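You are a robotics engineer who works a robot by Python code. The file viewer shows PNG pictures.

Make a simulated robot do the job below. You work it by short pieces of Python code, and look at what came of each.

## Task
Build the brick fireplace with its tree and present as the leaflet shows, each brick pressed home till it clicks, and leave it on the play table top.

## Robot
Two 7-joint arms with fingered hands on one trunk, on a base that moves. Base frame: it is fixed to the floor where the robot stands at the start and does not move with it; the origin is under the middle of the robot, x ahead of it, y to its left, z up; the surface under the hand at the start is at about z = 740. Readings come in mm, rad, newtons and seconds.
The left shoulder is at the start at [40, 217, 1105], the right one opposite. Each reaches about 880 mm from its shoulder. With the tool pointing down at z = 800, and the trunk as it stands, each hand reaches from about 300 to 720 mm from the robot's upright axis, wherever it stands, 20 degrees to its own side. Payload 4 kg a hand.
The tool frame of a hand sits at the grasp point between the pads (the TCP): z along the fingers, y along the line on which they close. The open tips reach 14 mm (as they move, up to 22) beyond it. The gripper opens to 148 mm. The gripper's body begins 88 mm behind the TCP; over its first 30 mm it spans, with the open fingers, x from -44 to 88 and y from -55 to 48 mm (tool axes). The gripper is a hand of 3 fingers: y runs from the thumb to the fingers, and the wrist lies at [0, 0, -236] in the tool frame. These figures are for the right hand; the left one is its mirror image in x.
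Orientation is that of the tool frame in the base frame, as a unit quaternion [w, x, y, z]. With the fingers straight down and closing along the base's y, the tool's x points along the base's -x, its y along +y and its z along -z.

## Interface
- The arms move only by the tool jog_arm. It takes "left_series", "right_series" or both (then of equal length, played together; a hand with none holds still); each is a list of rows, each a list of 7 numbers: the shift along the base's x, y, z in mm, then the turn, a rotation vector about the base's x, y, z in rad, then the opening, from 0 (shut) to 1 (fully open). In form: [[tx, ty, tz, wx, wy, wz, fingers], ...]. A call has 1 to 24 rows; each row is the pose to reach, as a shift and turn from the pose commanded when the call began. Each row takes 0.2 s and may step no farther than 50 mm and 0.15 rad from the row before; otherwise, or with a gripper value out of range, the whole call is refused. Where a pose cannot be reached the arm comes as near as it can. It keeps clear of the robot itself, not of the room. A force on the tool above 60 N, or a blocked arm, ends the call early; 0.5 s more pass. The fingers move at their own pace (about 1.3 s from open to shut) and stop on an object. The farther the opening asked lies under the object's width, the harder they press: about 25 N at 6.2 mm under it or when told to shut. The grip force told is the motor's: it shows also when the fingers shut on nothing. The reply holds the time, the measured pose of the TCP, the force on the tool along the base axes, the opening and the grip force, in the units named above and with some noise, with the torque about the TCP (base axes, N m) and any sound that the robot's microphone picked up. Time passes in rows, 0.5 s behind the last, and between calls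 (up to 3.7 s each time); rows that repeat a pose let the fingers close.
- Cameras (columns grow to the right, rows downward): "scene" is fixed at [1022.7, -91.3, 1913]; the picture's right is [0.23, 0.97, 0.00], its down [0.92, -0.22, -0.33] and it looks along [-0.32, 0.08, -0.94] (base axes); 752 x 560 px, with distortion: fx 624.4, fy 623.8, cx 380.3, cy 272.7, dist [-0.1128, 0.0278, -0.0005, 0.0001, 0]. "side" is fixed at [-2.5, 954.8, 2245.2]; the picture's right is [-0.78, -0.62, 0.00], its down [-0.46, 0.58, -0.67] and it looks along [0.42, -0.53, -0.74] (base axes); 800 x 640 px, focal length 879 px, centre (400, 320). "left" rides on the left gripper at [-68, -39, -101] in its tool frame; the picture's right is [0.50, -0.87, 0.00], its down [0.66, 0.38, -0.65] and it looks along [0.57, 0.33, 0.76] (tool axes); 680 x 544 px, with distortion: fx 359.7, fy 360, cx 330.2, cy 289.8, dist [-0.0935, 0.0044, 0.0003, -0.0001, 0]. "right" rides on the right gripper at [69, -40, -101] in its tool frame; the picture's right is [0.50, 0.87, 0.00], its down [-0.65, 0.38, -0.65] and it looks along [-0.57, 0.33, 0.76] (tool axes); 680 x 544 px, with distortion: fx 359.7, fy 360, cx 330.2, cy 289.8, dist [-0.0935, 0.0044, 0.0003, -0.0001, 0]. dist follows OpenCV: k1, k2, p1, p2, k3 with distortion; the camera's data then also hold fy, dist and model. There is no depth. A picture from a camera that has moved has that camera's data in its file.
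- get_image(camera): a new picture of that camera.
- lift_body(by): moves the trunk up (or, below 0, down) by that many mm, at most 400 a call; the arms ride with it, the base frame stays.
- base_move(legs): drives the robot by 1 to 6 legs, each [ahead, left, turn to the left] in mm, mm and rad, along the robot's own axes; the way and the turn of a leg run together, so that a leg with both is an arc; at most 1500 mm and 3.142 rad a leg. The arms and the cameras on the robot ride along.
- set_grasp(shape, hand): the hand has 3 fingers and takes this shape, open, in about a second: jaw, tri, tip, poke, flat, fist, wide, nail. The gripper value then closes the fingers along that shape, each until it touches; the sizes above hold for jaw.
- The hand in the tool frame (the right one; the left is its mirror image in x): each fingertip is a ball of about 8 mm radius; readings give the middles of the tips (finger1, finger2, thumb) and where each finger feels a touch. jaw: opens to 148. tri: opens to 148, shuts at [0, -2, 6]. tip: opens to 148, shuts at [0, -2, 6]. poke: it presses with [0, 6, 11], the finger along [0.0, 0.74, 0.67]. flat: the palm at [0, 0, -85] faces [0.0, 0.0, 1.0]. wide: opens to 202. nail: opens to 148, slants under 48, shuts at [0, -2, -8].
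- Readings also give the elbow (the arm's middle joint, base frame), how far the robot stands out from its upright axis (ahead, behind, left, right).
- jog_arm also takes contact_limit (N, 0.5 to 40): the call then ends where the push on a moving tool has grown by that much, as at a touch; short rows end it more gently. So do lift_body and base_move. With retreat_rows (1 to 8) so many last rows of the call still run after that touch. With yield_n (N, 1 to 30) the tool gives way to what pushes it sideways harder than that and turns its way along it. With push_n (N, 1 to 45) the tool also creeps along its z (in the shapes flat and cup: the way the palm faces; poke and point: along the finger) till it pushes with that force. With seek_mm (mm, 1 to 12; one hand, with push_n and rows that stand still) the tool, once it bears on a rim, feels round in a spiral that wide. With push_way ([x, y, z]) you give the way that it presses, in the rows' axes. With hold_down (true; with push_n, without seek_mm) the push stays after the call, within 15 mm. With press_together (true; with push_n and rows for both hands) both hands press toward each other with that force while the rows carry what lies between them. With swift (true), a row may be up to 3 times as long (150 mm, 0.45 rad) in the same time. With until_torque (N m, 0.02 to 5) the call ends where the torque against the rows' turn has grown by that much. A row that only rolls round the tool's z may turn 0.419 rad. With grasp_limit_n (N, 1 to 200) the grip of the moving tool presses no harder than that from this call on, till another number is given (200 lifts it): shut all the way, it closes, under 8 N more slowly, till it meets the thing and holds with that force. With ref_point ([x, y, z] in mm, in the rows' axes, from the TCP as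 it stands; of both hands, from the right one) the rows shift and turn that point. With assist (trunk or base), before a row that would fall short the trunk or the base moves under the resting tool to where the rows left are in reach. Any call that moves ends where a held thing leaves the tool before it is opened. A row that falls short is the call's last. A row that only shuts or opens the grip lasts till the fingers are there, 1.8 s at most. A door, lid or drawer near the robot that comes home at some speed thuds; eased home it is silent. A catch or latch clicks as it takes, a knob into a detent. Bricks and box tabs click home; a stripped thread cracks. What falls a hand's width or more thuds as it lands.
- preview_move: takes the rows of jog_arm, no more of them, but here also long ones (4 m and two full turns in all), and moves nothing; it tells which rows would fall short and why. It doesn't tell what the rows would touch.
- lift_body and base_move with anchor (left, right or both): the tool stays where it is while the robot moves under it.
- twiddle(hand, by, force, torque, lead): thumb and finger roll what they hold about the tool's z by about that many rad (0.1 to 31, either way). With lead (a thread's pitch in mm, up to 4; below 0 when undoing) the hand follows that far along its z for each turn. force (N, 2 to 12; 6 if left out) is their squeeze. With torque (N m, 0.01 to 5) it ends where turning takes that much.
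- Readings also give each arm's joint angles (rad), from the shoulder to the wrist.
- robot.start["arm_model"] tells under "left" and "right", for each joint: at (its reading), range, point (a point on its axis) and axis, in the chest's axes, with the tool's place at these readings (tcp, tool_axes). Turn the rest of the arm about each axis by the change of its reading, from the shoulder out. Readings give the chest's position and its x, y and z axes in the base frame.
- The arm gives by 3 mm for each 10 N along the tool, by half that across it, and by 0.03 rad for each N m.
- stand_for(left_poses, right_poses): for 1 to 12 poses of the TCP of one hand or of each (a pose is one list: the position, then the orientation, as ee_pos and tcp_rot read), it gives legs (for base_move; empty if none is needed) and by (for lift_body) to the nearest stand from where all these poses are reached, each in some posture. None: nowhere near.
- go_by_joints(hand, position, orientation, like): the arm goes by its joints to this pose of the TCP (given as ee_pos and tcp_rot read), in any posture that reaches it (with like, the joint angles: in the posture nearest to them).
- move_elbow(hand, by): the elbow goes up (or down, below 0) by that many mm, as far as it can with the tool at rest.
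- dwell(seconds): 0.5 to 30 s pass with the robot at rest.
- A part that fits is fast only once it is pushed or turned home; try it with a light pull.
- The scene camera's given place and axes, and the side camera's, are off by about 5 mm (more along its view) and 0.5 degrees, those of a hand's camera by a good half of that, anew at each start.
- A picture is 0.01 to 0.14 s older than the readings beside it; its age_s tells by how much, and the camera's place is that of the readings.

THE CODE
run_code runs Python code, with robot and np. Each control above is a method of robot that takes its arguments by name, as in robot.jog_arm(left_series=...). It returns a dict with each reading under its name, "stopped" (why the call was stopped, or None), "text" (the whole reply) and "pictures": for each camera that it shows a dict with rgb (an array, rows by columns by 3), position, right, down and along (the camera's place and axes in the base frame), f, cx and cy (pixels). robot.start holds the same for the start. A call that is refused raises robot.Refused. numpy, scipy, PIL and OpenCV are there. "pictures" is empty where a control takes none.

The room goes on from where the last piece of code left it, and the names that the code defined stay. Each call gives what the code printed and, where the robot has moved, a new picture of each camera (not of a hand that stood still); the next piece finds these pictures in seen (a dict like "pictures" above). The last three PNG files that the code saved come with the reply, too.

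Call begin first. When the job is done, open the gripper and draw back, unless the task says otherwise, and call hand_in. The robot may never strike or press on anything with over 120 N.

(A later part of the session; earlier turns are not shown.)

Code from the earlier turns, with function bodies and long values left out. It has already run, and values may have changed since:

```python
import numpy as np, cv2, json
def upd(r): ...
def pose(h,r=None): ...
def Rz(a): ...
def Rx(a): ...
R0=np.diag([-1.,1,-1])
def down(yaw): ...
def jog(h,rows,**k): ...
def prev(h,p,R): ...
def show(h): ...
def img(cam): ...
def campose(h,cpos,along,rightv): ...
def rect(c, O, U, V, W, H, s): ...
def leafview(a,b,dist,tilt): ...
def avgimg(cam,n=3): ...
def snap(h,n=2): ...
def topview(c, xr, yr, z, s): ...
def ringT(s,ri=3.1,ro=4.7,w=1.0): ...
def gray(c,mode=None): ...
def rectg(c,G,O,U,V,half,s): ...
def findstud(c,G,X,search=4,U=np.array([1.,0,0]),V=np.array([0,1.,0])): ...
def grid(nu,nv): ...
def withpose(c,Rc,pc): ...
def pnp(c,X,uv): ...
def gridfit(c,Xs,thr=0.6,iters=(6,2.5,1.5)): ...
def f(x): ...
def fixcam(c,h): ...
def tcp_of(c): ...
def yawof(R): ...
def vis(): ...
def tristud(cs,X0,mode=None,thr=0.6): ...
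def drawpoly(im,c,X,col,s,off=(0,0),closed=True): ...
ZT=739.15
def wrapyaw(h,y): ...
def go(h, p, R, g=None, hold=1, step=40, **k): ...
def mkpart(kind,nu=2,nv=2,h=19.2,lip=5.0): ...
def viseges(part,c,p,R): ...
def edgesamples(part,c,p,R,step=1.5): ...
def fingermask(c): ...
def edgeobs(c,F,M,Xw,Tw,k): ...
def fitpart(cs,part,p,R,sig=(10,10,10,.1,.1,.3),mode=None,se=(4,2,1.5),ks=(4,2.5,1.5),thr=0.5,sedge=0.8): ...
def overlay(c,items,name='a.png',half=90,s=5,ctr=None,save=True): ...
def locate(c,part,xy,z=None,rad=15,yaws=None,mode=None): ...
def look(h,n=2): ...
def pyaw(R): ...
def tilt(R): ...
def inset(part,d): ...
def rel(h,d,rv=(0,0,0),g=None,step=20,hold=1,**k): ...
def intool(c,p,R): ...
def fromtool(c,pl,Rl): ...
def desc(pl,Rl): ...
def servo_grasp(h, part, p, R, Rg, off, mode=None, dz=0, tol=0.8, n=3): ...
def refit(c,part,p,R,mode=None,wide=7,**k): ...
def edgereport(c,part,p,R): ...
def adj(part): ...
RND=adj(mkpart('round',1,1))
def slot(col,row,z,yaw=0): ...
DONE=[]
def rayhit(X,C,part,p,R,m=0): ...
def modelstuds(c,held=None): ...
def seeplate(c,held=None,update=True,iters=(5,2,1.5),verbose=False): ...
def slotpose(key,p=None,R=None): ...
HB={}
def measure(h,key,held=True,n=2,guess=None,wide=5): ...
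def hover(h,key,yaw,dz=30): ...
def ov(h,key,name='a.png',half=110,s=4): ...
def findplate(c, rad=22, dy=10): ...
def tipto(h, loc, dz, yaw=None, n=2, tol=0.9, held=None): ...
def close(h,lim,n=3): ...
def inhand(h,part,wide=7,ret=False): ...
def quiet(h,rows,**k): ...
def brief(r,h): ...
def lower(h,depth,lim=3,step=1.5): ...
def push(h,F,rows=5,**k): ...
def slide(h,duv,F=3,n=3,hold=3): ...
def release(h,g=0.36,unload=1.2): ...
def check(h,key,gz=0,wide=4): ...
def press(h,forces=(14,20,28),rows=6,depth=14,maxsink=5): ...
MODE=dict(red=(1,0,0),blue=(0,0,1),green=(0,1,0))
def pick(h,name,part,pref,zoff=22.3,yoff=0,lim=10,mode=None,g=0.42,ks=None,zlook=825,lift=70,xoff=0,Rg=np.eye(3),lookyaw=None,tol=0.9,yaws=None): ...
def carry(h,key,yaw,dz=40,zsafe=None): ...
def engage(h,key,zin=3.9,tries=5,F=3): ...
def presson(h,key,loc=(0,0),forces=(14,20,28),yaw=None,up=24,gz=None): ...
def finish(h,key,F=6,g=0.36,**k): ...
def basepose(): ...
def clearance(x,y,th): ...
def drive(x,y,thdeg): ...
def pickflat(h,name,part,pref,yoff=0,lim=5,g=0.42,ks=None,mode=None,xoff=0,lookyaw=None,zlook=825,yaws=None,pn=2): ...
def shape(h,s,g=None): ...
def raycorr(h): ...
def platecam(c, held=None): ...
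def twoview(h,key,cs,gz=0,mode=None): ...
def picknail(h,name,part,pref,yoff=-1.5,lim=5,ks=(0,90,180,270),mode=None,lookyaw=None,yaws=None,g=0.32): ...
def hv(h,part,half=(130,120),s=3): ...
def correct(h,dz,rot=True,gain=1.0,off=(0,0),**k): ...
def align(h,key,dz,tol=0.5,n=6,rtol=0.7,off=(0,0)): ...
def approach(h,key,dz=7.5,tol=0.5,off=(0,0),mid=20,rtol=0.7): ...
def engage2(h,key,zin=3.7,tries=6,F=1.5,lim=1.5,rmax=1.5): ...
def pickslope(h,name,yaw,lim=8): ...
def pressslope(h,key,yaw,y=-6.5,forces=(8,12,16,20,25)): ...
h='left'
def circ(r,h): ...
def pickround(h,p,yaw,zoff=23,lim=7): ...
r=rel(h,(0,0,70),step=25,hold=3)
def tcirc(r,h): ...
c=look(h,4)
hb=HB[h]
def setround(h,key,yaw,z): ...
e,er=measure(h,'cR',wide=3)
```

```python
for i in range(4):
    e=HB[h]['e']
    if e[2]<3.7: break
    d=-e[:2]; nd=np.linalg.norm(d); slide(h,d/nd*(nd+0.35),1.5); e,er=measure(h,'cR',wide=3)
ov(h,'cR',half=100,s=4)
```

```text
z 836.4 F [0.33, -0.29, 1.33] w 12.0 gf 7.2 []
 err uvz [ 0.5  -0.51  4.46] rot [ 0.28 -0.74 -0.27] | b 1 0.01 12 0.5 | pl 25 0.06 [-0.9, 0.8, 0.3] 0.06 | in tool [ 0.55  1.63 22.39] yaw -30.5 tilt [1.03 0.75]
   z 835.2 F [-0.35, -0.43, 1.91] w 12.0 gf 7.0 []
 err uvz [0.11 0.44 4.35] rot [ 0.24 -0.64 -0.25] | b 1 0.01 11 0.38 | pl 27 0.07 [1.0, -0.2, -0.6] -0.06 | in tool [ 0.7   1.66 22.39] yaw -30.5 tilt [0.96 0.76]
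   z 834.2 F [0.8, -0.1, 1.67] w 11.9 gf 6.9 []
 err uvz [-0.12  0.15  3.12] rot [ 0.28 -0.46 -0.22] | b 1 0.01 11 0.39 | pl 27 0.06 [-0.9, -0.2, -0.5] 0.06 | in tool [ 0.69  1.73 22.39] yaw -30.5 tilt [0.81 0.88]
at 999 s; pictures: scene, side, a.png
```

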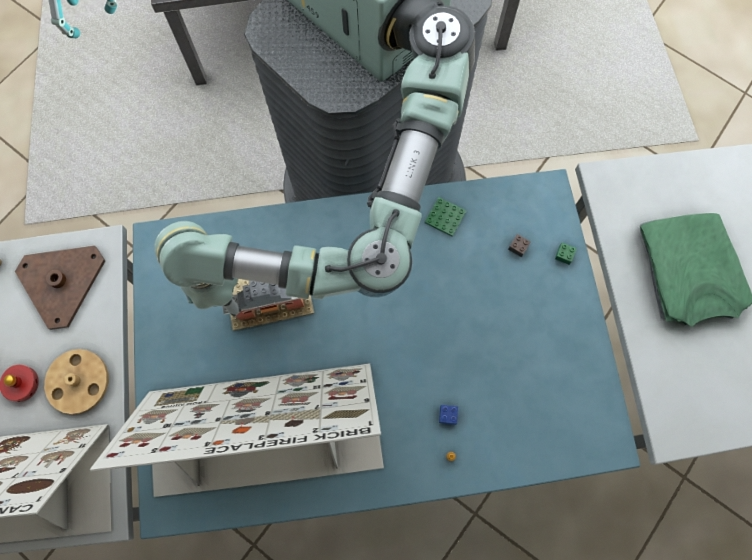

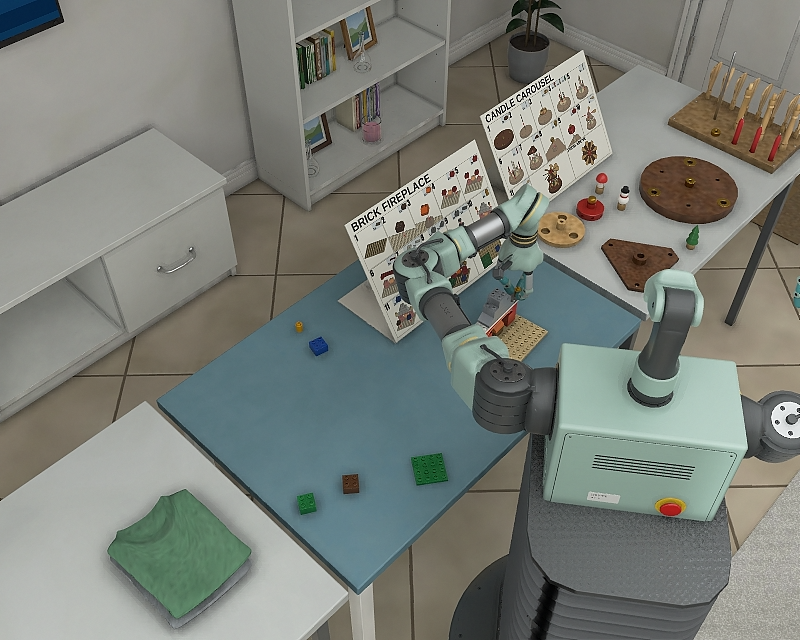

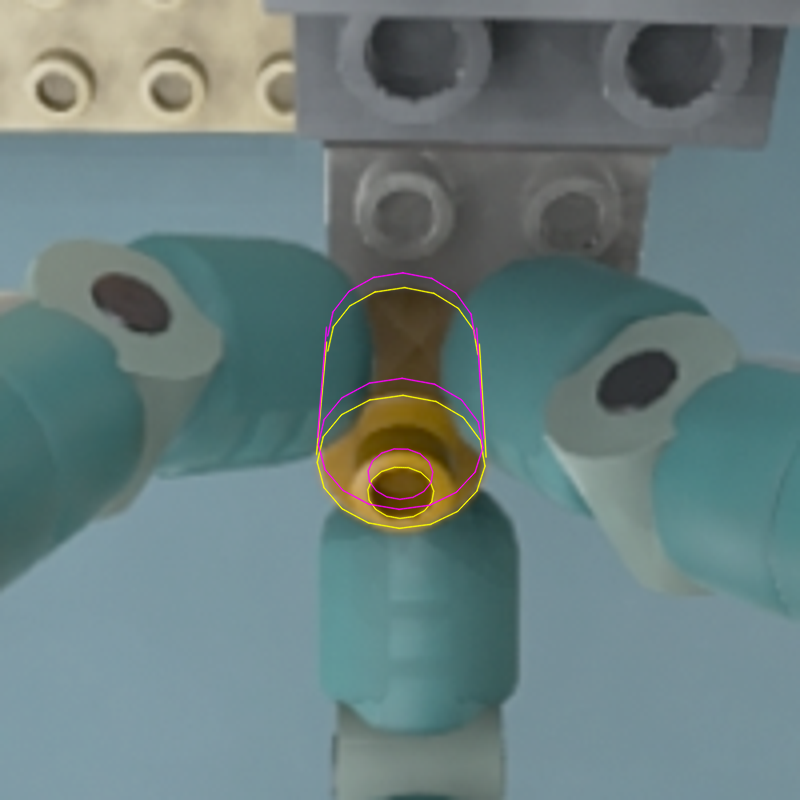

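```python
for F in (4,6,8):
    r=push(h,F,5); e,er=measure(h,'cR',wide=3)
    if 'click' in r['text']: print('click'); break
ov(h,'cR',half=100,s=4)
```

```text
z 833.9 F [0.76, 0.79, 3.01] w 12.1 gf 6.9 []
 err uvz [0.14 0.22 2.78] rot [ 0.38 -0.26 -0.21] | b 1 0.01 12 0.54 | pl 27 0.08 [-0.3, -0.1, -0.5] 0.0 | in tool [ 0.76  1.66 22.39] yaw -30.5 tilt [0.65 1.07]
   z 832.5 F [0.69, 0.62, 3.36] w 12.2 gf 6.9 ['heard: click']
 err uvz [ 0.12  0.15 -0.27] rot [ 0.47 -0.07 -0.18] | b 1 0.02 12 0.33 | pl 27 0.08 [0.2, 0.6, 0.8] -0.16 | in tool [ 0.52  1.64 22.39] yaw -30.5 tilt [0.52 1.26]
click
at 1002 s; pictures: scene, left, side, a.png
```

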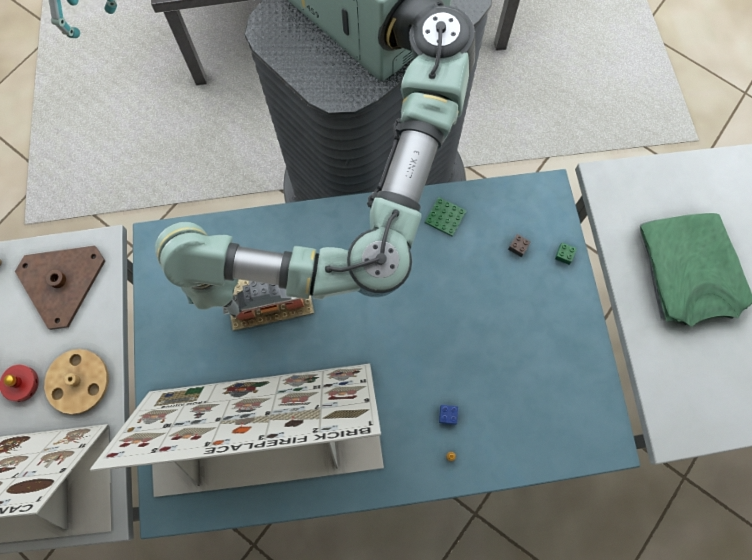

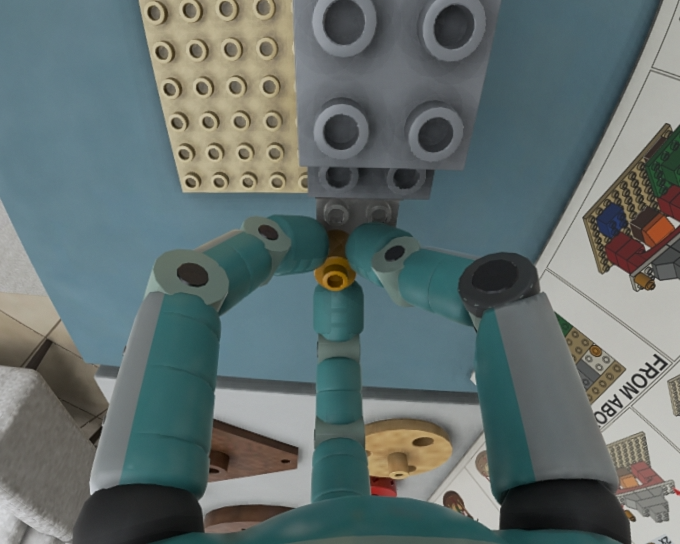

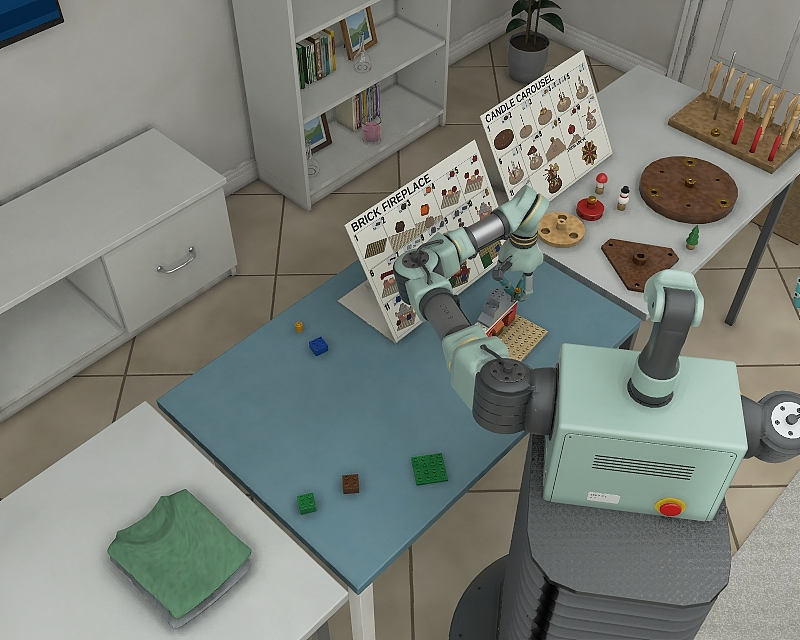

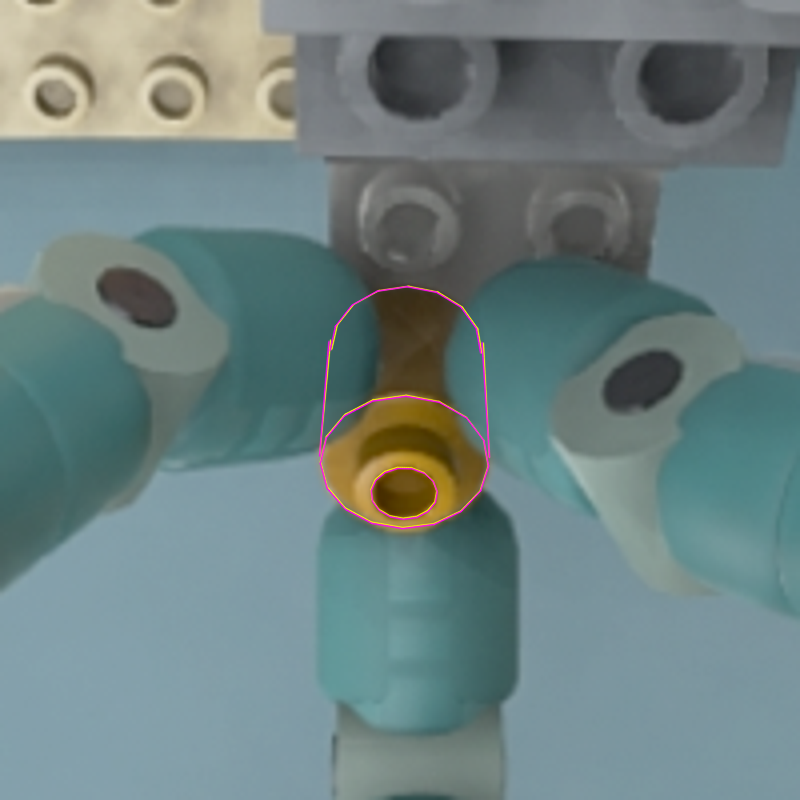

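```python
r=upd(robot.dwell(seconds=0.6)); Fz=r[h+'_mean force'][2]; print(r[h+'_mean force'])
rel(h,(0,0,max(0.3,0.25*Fz)),hold=1); r=jog(h,[[0,0,0,0,0,0,0.24]]*2,grasp_limit_n=200); brief(r,h)
rel(h,(0,0,35),step=10); HB[h]['kw']=dict(sig=(3,3,3,.02,.02,.001)); e,er=check(h,'cR',wide=3); print(raycorr(h)); ov(h,'cR',half=100,s=4); DONE.append('cR')
```

```text
[0.83, 0.59, 4.06]
   z 830.4 F [-0.08, -0.51, 1.04] w 36.3 gf 0.1 []
 err uvz [-0.02  0.18 -0.28] rot [0.65 0.26 0.  ] | b 1 0.01 41 0.16 | pl 29 0.08 [0.0, -0.1, 0.3] 0.12 
[-0.01  0.18 -0.32]
at 1005 s; pictures: scene, left, side, a.png
```

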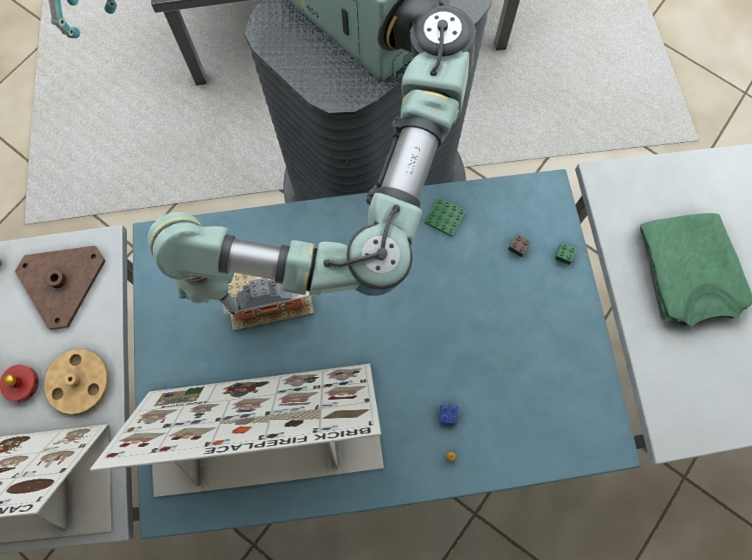

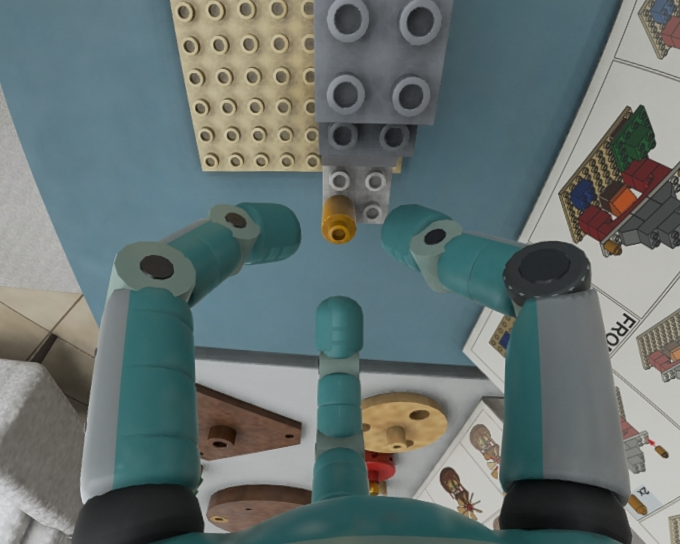

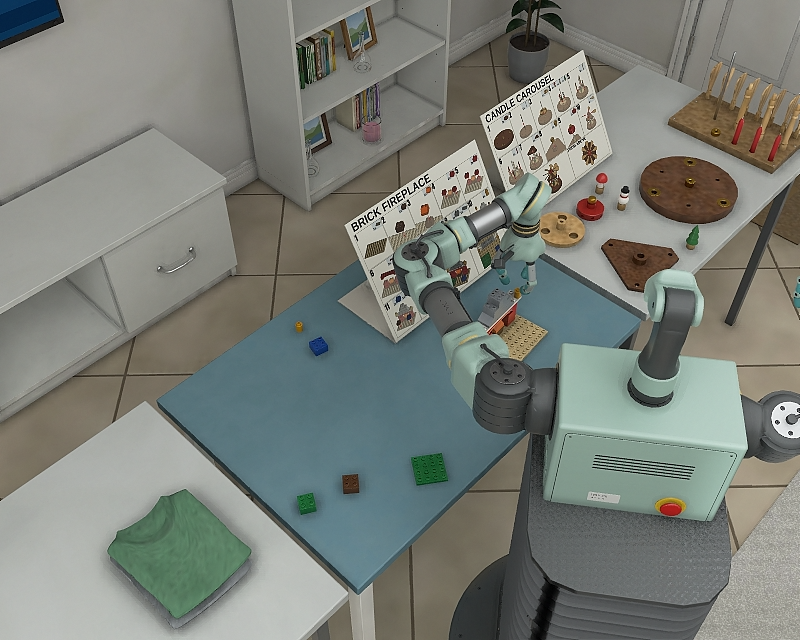

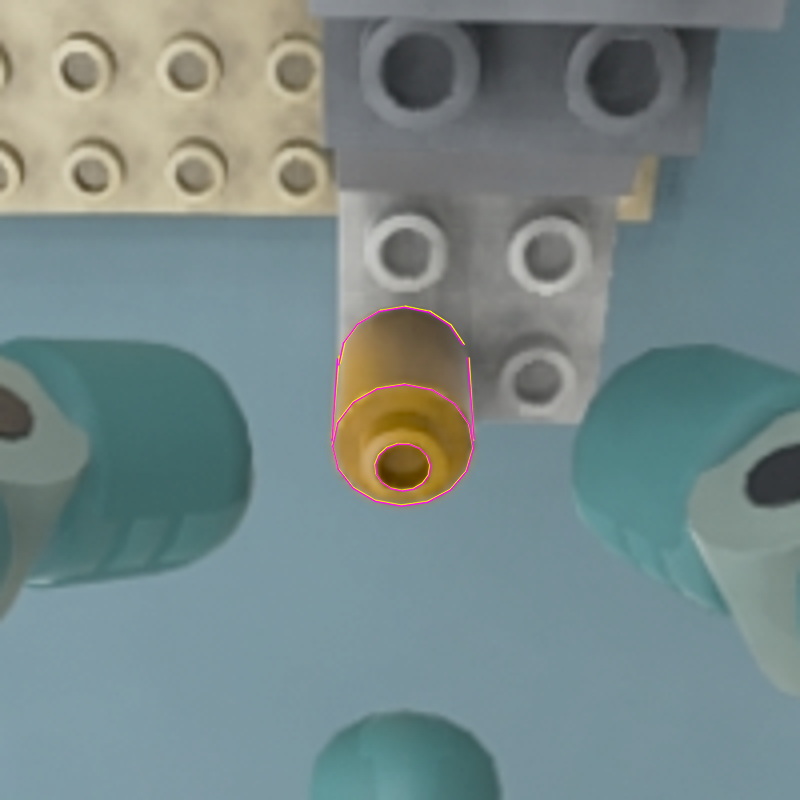

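```python
p_,R_=pose(h); rel(h,(0,0,935-p_[2]),step=25,hold=0)
go(h,[690,90,935],down(110),g=0.3,hold=0); go(h,[860,130,880],down(100),hold=0); go(h,[1008.7,70,830],down(100),hold=0); go(h,[1008.7,49.5,805],down(100))
c=look(h); p,R,info=refit(c,RND,np.array([1008.7,49.5,ZT]),np.eye(3),mode=MODE['red'],wide=6,sig=(10,10,.1,.002,.002,.001)); print(p,info); pc2=p
overlay(c,[(RND,p,R)],half=60,s=6)
```

```text
[1009.53   49.68  739.14] {'ns': 1, 'srms': 0.04, 'ne': 42, 'emed': 0.37, 'q': 0.79}
at 1014 s; pictures: scene, left, side, a.png
```

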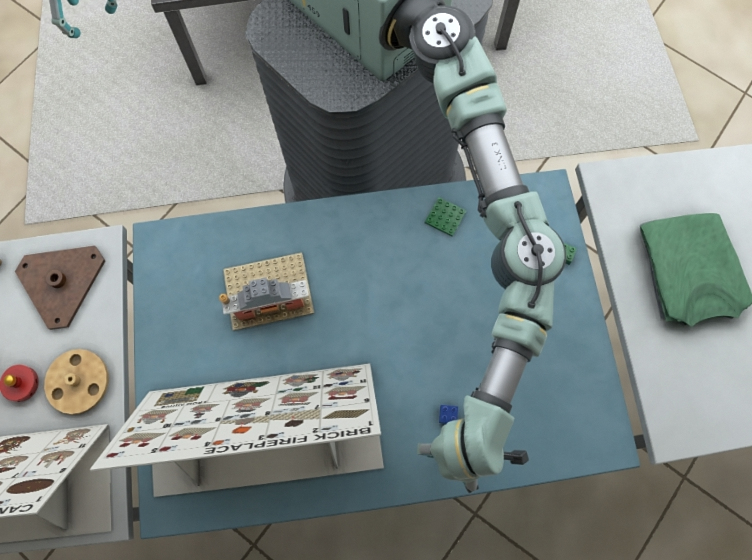

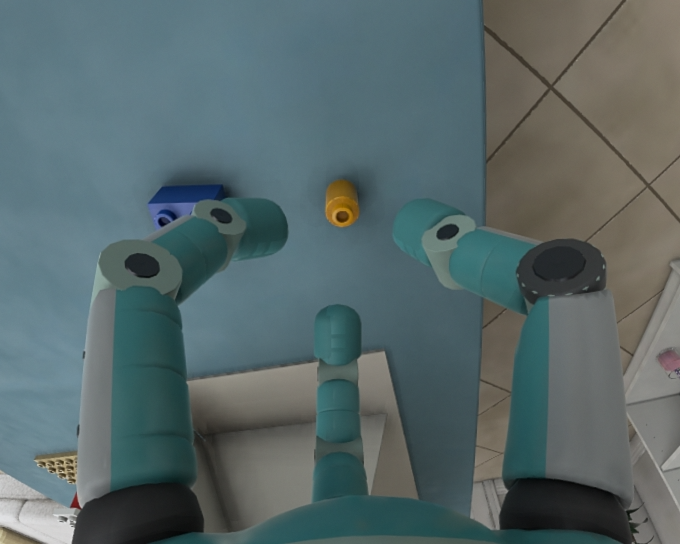

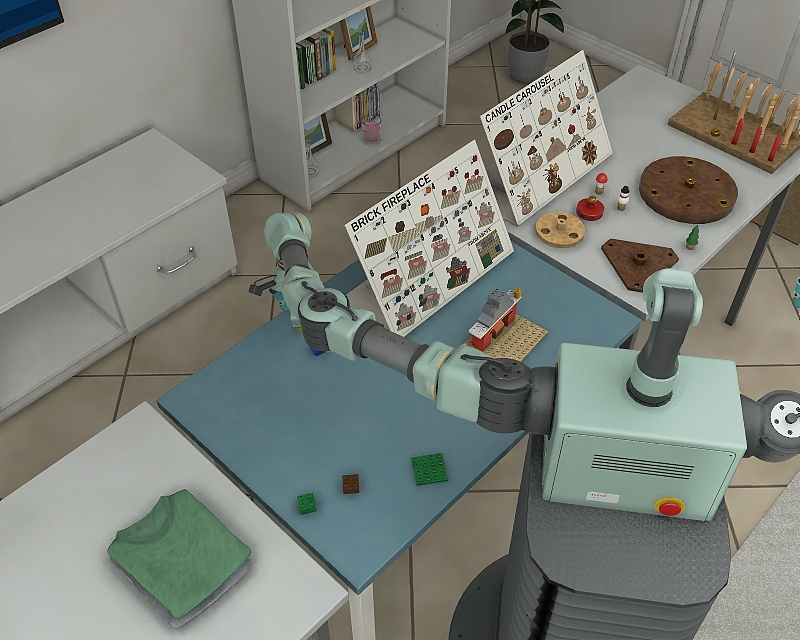

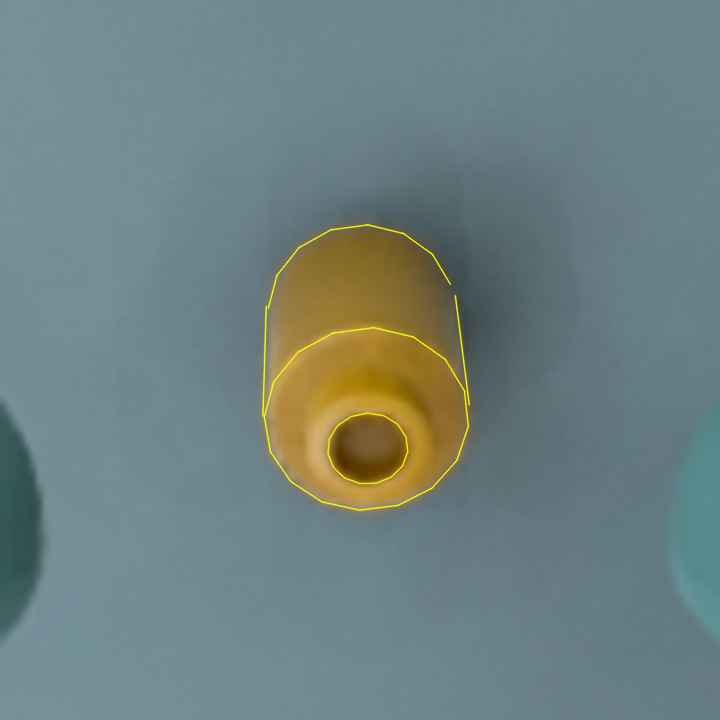

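```python
r=pickround(h,pc2,100,zoff=23.2)
rel(h,(0,0,12),step=6,hold=0); r=rel(h,(0,0,60),step=25,hold=3); print(r[h+'_fingertips'],r.get(h+'_touch'),r[h+'_grip_width'],r[h+'_grip_force'],tcirc(r,h))
c=look(h,4); hb=HB[h]
for z in (22,22.5,23,23.5):
    pl0=np.array([0.1,2.0,z]); p,R=fromtool(c,pl0,hb['Rl']); R=Rz(pyaw(R))
    p,R,info=refit(c,RND,p,R,mode=hb['mode'],wide=3,sig=(3,3,.02,.03,.03,.001)); print(z,desc(*intool(c,p,R)),info)
overlay(c,[(RND,p,R)],half=60,s=6)
```

```text
servo [  1.06  -1.02 -18.59] [-0.52  0.29  0.09] {'ns': 1, 'srms': 0.05, 'ne': 42, 'emed': 0.31, 'q': 0.77}
  servo [ 0.48  1.13 -3.49] [ 0.26 -0.03  0.05] {'ns': 1, 'srms': 0.02, 'ne': 40, 'emed': 0.38, 'q': 0.76}
  servo [ 0.26 -0.09 -0.29] [ 0.17 -0.05  0.11] {'ns': 1, 'srms': 0.01, 'ne': 41, 'emed': 0.36, 'q': 0.75}
  before in tool [ 0.07 -0.27 23.49] yaw -9.9 tilt [-0.12  0.09]
   closed w 13.3 gf 6.9 F [-0.03, -0.07, 0.06] tips [[-11.3, 5.8, 4.6], [13.0, 7.1, 6.0], [0.1, -12.6, 5.1]] touch [[-5.9, 3.3, 4.9], [8.3, 4.7, 4.9], [-0.3, -6.8, 4.6]]
  centre (array([1.15, 0.78]), np.float64(13.425366324711845))
   in tool [ 0.81 -0.11 21.44] yaw -9.9 tilt [0.91 0.48] {'ns': 1, 'srms': 0.01, 'ne': 10, 'emed': 0.07, 'q': 0.75}
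[[-11.3, 5.8, 4.6], [13.0, 7.1, 6.0], [0.1, -12.6, 5.1]] [[-5.9, 4.5, 4.8], [8.2, 5.6, 5.4], [0.0, -7.0, 4.3]] 13.3 6.9 (array([1.46, 1.01]), np.float64(8.147729089995355))
22 in tool [ 1.14  0.33 22.  ] yaw -9.9 tilt [ 0.59 -0.11] {'ns': 1, 'srms': 0.01, 'ne': 11, 'emed': 0.13, 'q': 0.76}
22.5 in tool [ 1.4   0.48 22.5 ] yaw -9.9 tilt [0.35 0.01] {'ns': 1, 'srms': 0.01, 'ne': 12, 'emed': 0.18, 'q': 0.78}
23 in tool [ 1.71  0.55 23.  ] yaw -9.9 tilt [0.22 0.29] {'ns': 1, 'srms': 0.0, 'ne': 12, 'emed': 0.33, 'q': 0.78}
23.5 in tool [ 1.97  0.65 23.51] yaw -9.9 tilt [-0.02  0.52] {'ns': 1, 'srms': 0.0, 'ne': 12, 'emed': 0.41, 'q': 0.79}
at 1021 s; pictures: scene, left, side, a.png
```

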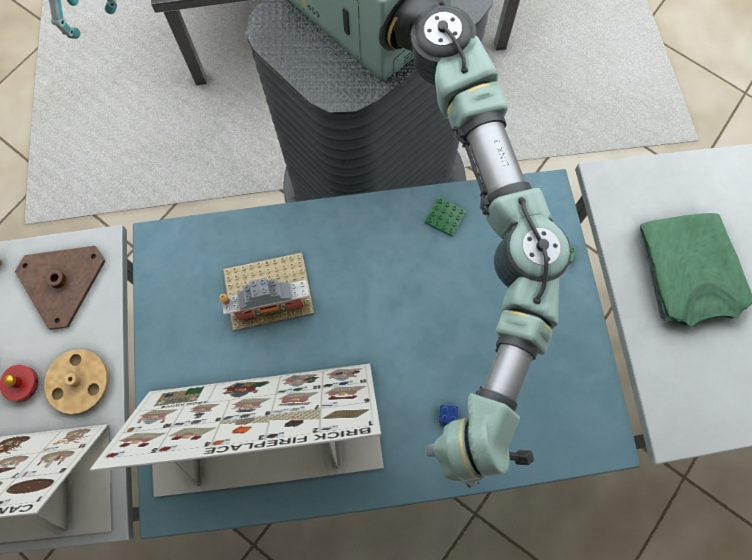

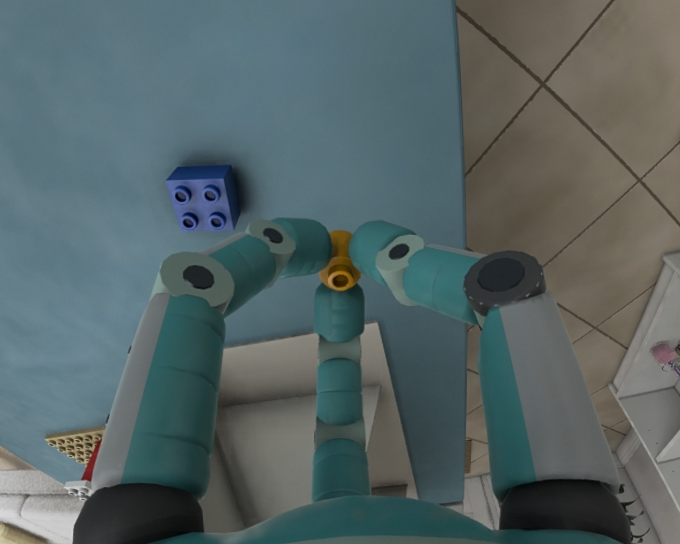

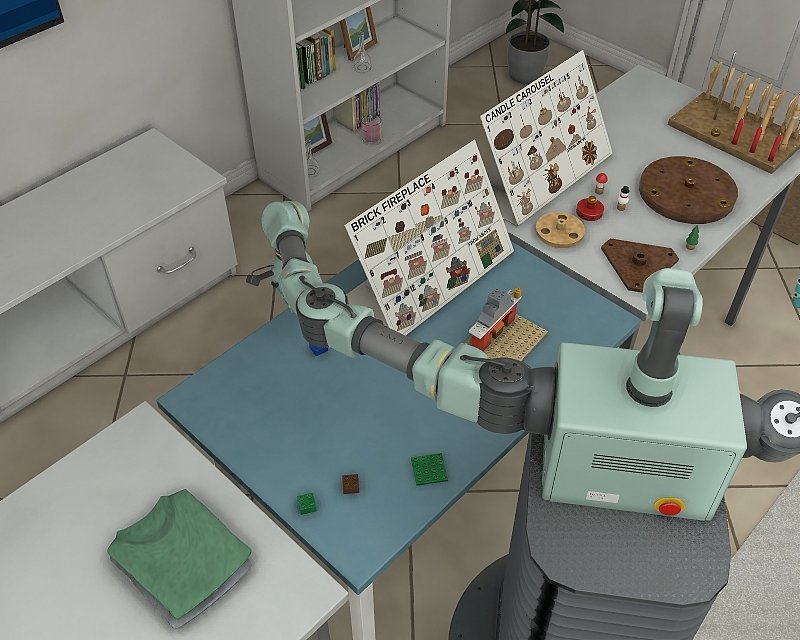

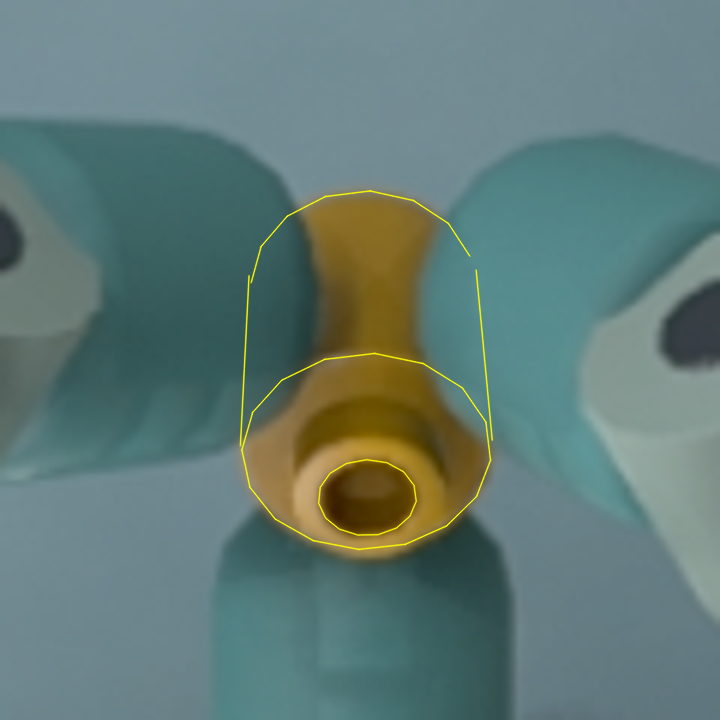

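```python
setround(h,'cL',60,22.3)
go(h,[960,110,870],down(100),hold=0); go(h,[860,130,900],down(90),hold=0); go(h,[700,60,925],down(70),hold=0)
carry(h,'cL',60,dz=30,zsafe=925); e,er=measure(h,'cL',wide=3); correct(h,18); e,er=align(h,'cL',7.5,tol=0.5,rtol=0.8,n=4); ov(h,'cL',half=130,s=3)
```

```text
in tool [ 1.27  0.41 22.3 ] yaw 29.5 tilt [ 0.4  -0.02] {'ns': 1, 'srms': 0.0, 'ne': 11, 'emed': 0.16, 'q': 0.77}
 err uvz [ 1.54  0.53 29.18] rot [0.34 0.06 0.04] | b 1 0.01 12 0.24 | pl 9 0.17 [-0.5, 0.2, 0.5] -0.11 | in tool [ 1.49  0.04 22.3 ] yaw 29.5 tilt [0.35 0.05]
 err uvz [-0.52  0.22 18.62] rot [-0.23  0.27  0.07] | b 1 0.0 11 0.16 | pl 11 0.15 [0.9, -0.1, 0.2] 0.05 | in tool [ 1.46  0.06 22.3 ] yaw 29.5 tilt [0.26 0.04]
 err uvz [0.71 0.21 7.19] rot [-0.28  0.37  0.01] | b 1 0.01 12 0.18 | pl 11 0.14 [0.6, -0.1, -0.0] 0.08 | in tool [ 1.43  0.06 22.3 ] yaw 29.5 tilt [0.21 0.03]
 err uvz [0.54 0.16 8.47] rot [-0.22  0.33 -0.  ] | b 1 0.01 13 0.21 | pl 11 0.15 [-0.6, -1.5, -0.3] -0.05 | in tool [ 1.42  0.07 22.3 ] yaw 29.5 tilt [0.19 0.03]
 err uvz [ 0.3  -1.12  6.59] rot [-0.28  0.33 -0.  ] | b 1 0.0 12 0.16 | pl 10 0.13 [0.5, 1.1, 0.0] -0.03 | in tool [ 1.44  0.08 22.3 ] yaw 29.5 tilt [ 0.25 -0.01]
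 err uvz [-0.36  0.84  8.31] rot [-0.31  0.29  0.  ] | b 1 0.01 12 0.2 | pl 9 0.12 [-0.2, 0.3, 0.2] -0.05 | in tool [ 1.46  0.09 22.3 ] yaw 29.5 tilt [ 0.29 -0.03]
at 1031 s; pictures: scene, left, side, a.png
```

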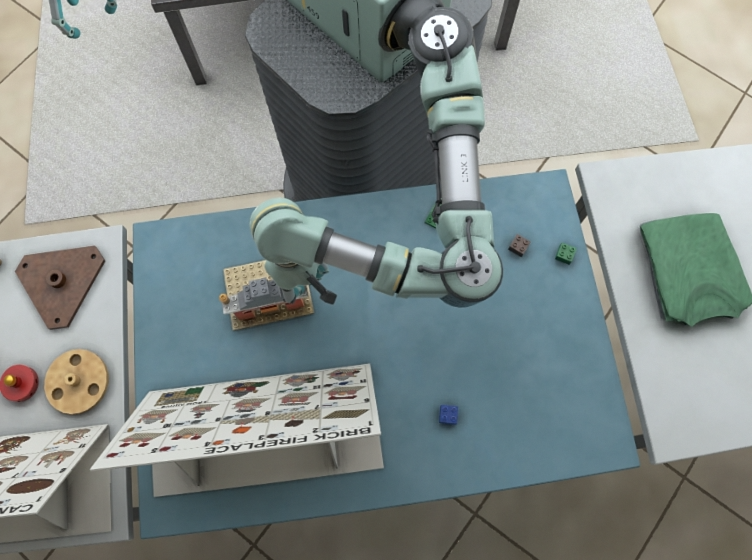

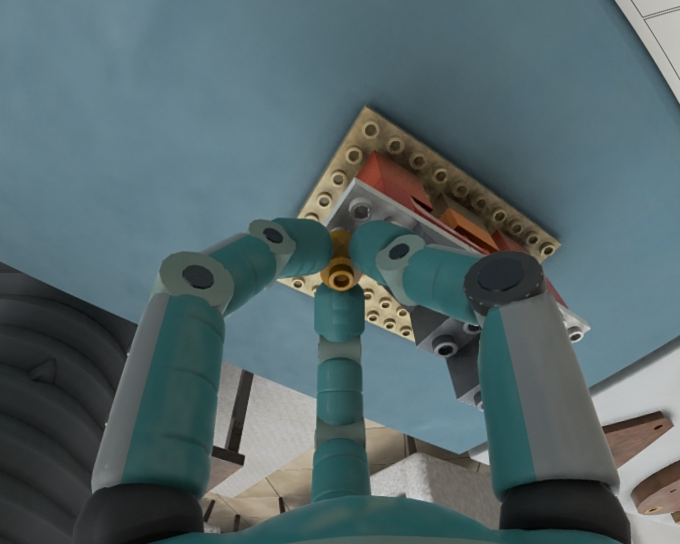

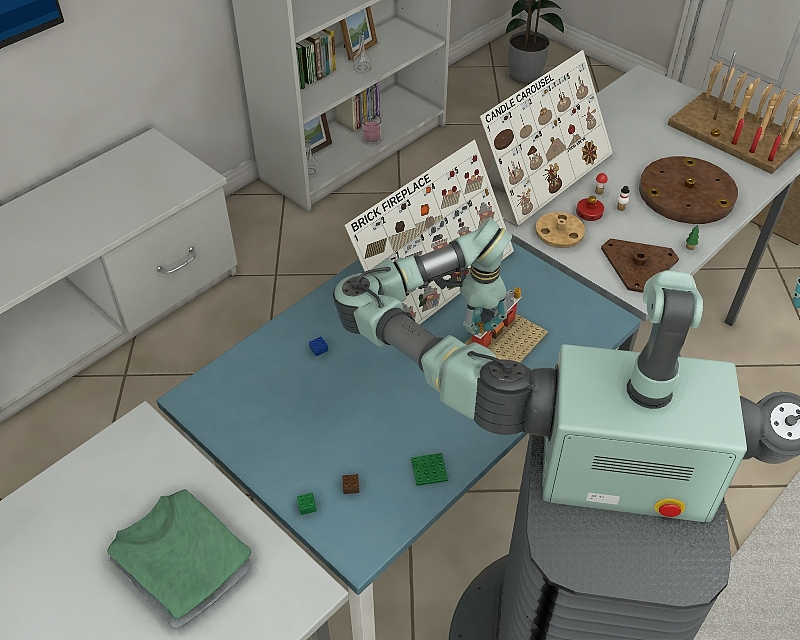

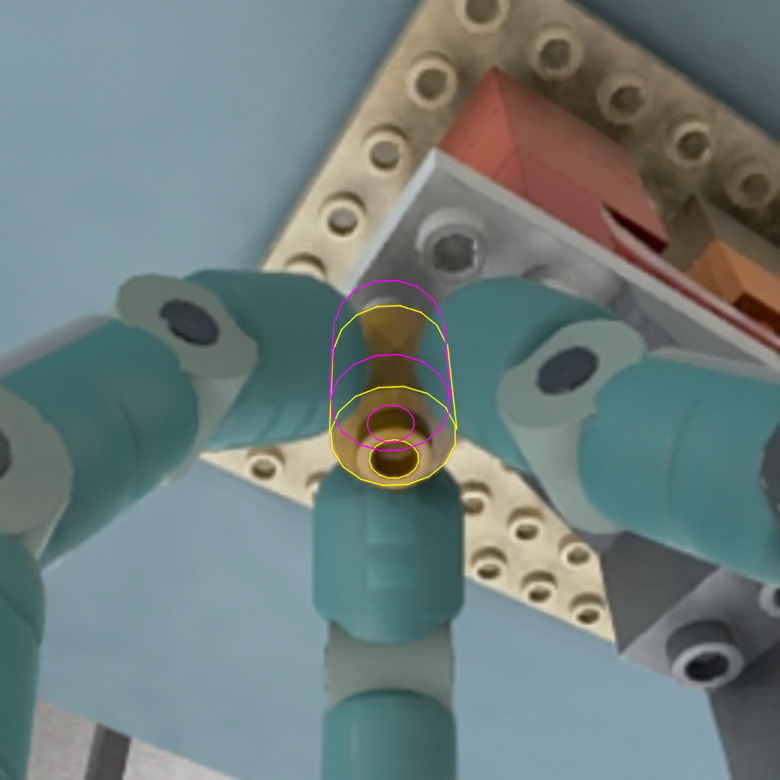

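```python
e=HB[h]['e']; d=HB[h]['Rp']@np.array([-e[0]*.7,-e[1]*.7,-(e[2]-6.3)]); rel(h,d); e,er=measure(h,'cL',wide=3)
lower(h,e[2]-1.5,1.5,0.9); e,er=measure(h,'cL',wide=3)
for i in range(5):
    e=HB[h]['e']
    if e[2]<3.7: break
    d=-e[:2]; nd=np.linalg.norm(d); slide(h,d/nd*(nd+0.25),1.5); e,er=measure(h,'cL',wide=3)
ov(h,'cL',half=100,s=4)
```

```text
err uvz [-0.68 -0.1   6.59] rot [-0.31  0.4   0.01] | b 1 0.01 13 0.2 | pl 10 0.13 [-0.6, 0.4, 0.6] 0.07 | in tool [ 1.43  0.1  22.3 ] yaw 29.5 tilt [ 0.22 -0.06]
   z 834.9 F [1.1, 0.1, 2.4] w 13.3 gf 7.3 ['touch']
 err uvz [0.37 0.22 3.03] rot [-0.17  0.45 -0.07] | b 1 0.0 13 0.44 | pl 13 0.14 [0.8, -0.1, -0.1] 0.04 | in tool [ 1.55  0.13 22.3 ] yaw 29.5 tilt [0.04 0.  ]
at 1033 s; pictures: scene, left, side, a.png
```

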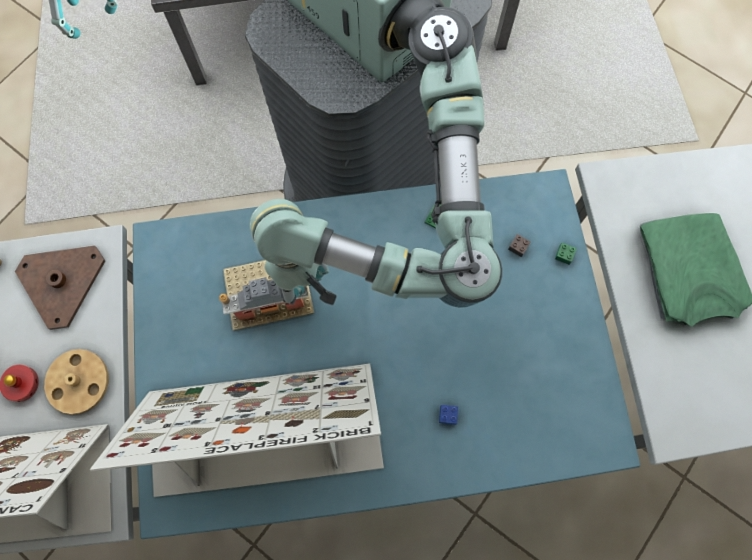

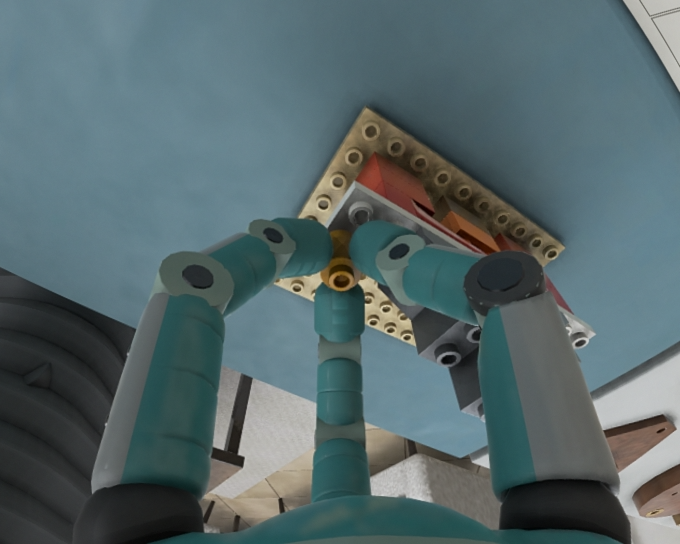

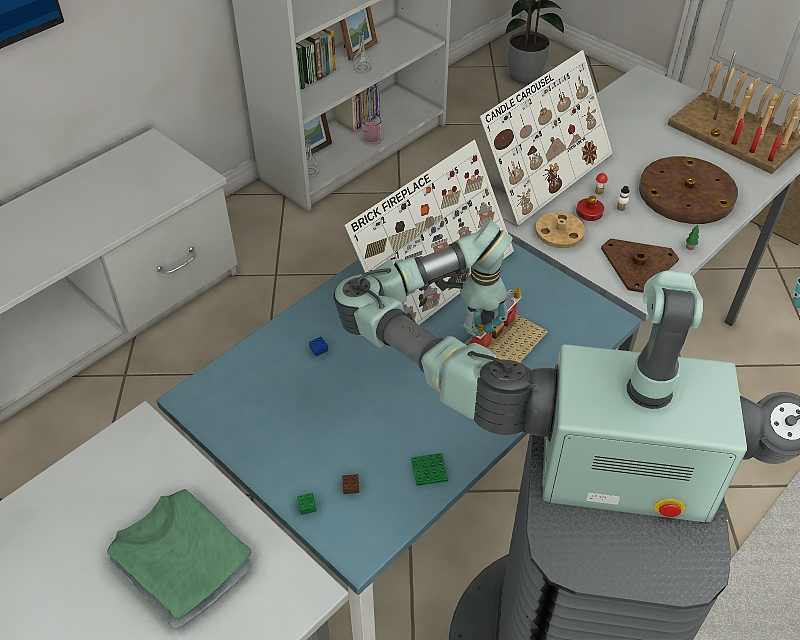

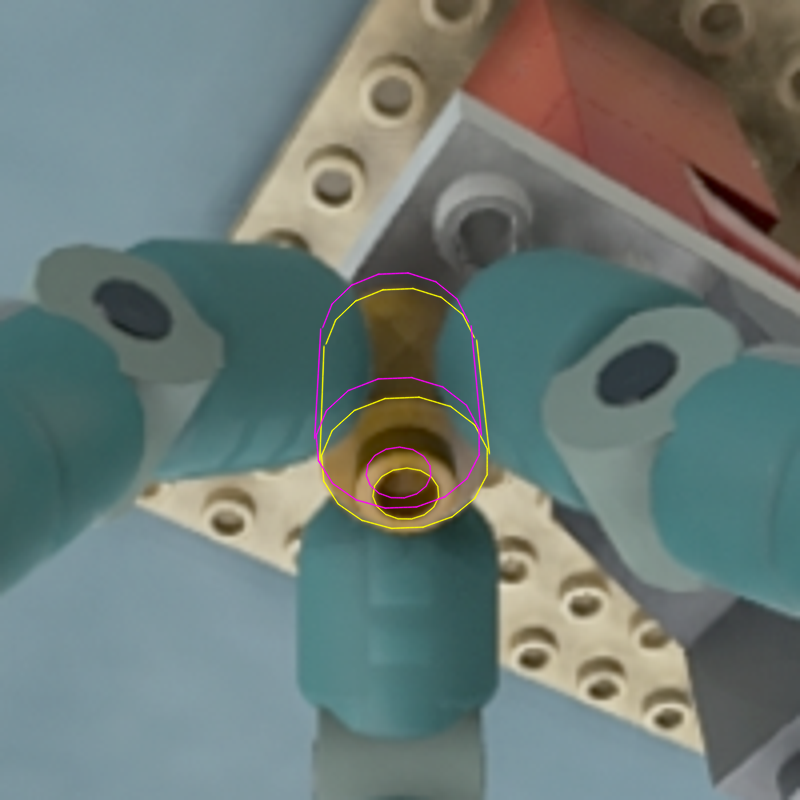

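```python
ck=False
for F in (4,6,8):
    r=push(h,F,5); e,er=measure(h,'cL',wide=3)
    if 'click' in r['text']: ck=True; print('click'); break
if ck:
    r=upd(robot.dwell(seconds=0.6)); Fz=r[h+'_mean force'][2]; print(r[h+'_mean force'])
    rel(h,(0,0,max(0.3,0.3*Fz)),hold=1); r=jog(h,[[0,0,0,0,0,0,0.24]]*2,grasp_limit_n=200); brief(r,h)
    rel(h,(0,0,35),step=10); HB[h]['kw']=dict(sig=(3,3,3,.02,.02,.001)); e,er=check(h,'cL',wide=3); print(raycorr(h)); DONE.append('cL')
ov(h,'cL',half=100,s=4)
```

```text
z 834.4 F [0.51, 0.2, 3.18] w 13.7 gf 6.7 []
 err uvz [0.38 0.08 2.54] rot [ 0.07  0.52 -0.08] | b 1 0.01 14 0.34 | pl 11 0.1 [0.2, -0.0, -0.1] 0.0 | in tool [ 1.59  0.21 22.3 ] yaw 29.5 tilt [-0.14  0.14]
   z 832.4 F [0.93, 0.39, 3.69] w 13.8 gf 6.3 []
 err uvz [ 0.4  -0.48  0.3 ] rot [ 0.24  0.55 -0.09] | b 1 0.0 12 0.47 | pl 13 0.12 [-0.2, -0.2, -0.3] 0.06 | in tool [ 1.86  0.85 22.3 ] yaw 29.5 tilt [-0.22  0.26]
   z 831.4 F [0.83, 1.1, 5.66] w 14.4 gf 6.6 ['heard: click']
 err uvz [ 0.36 -0.35 -1.04] rot [ 0.43  0.51 -0.07] | b 1 0.01 13 0.31 | pl 12 0.12 [0.7, -0.5, 0.8] -0.07 | in tool [ 1.84  0.89 22.3 ] yaw 29.5 tilt [-0.32  0.42]
click
[0.61, 1.63, 6.78]
   z 830.1 F [-0.1, 0.04, 0.89] w 34.9 gf 0.0 []
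 err uvz [ 0.77 -0.26 -1.88] rot [ 0.87 -0.55  0.  ] | b 1 0.01 42 0.26 | pl 24 0.11 [-0.1, 0.5, 1.0] -0.01 
[ 0.41  0.28 -0.66]
at 1042 s; pictures: scene, left, side, a.png
```

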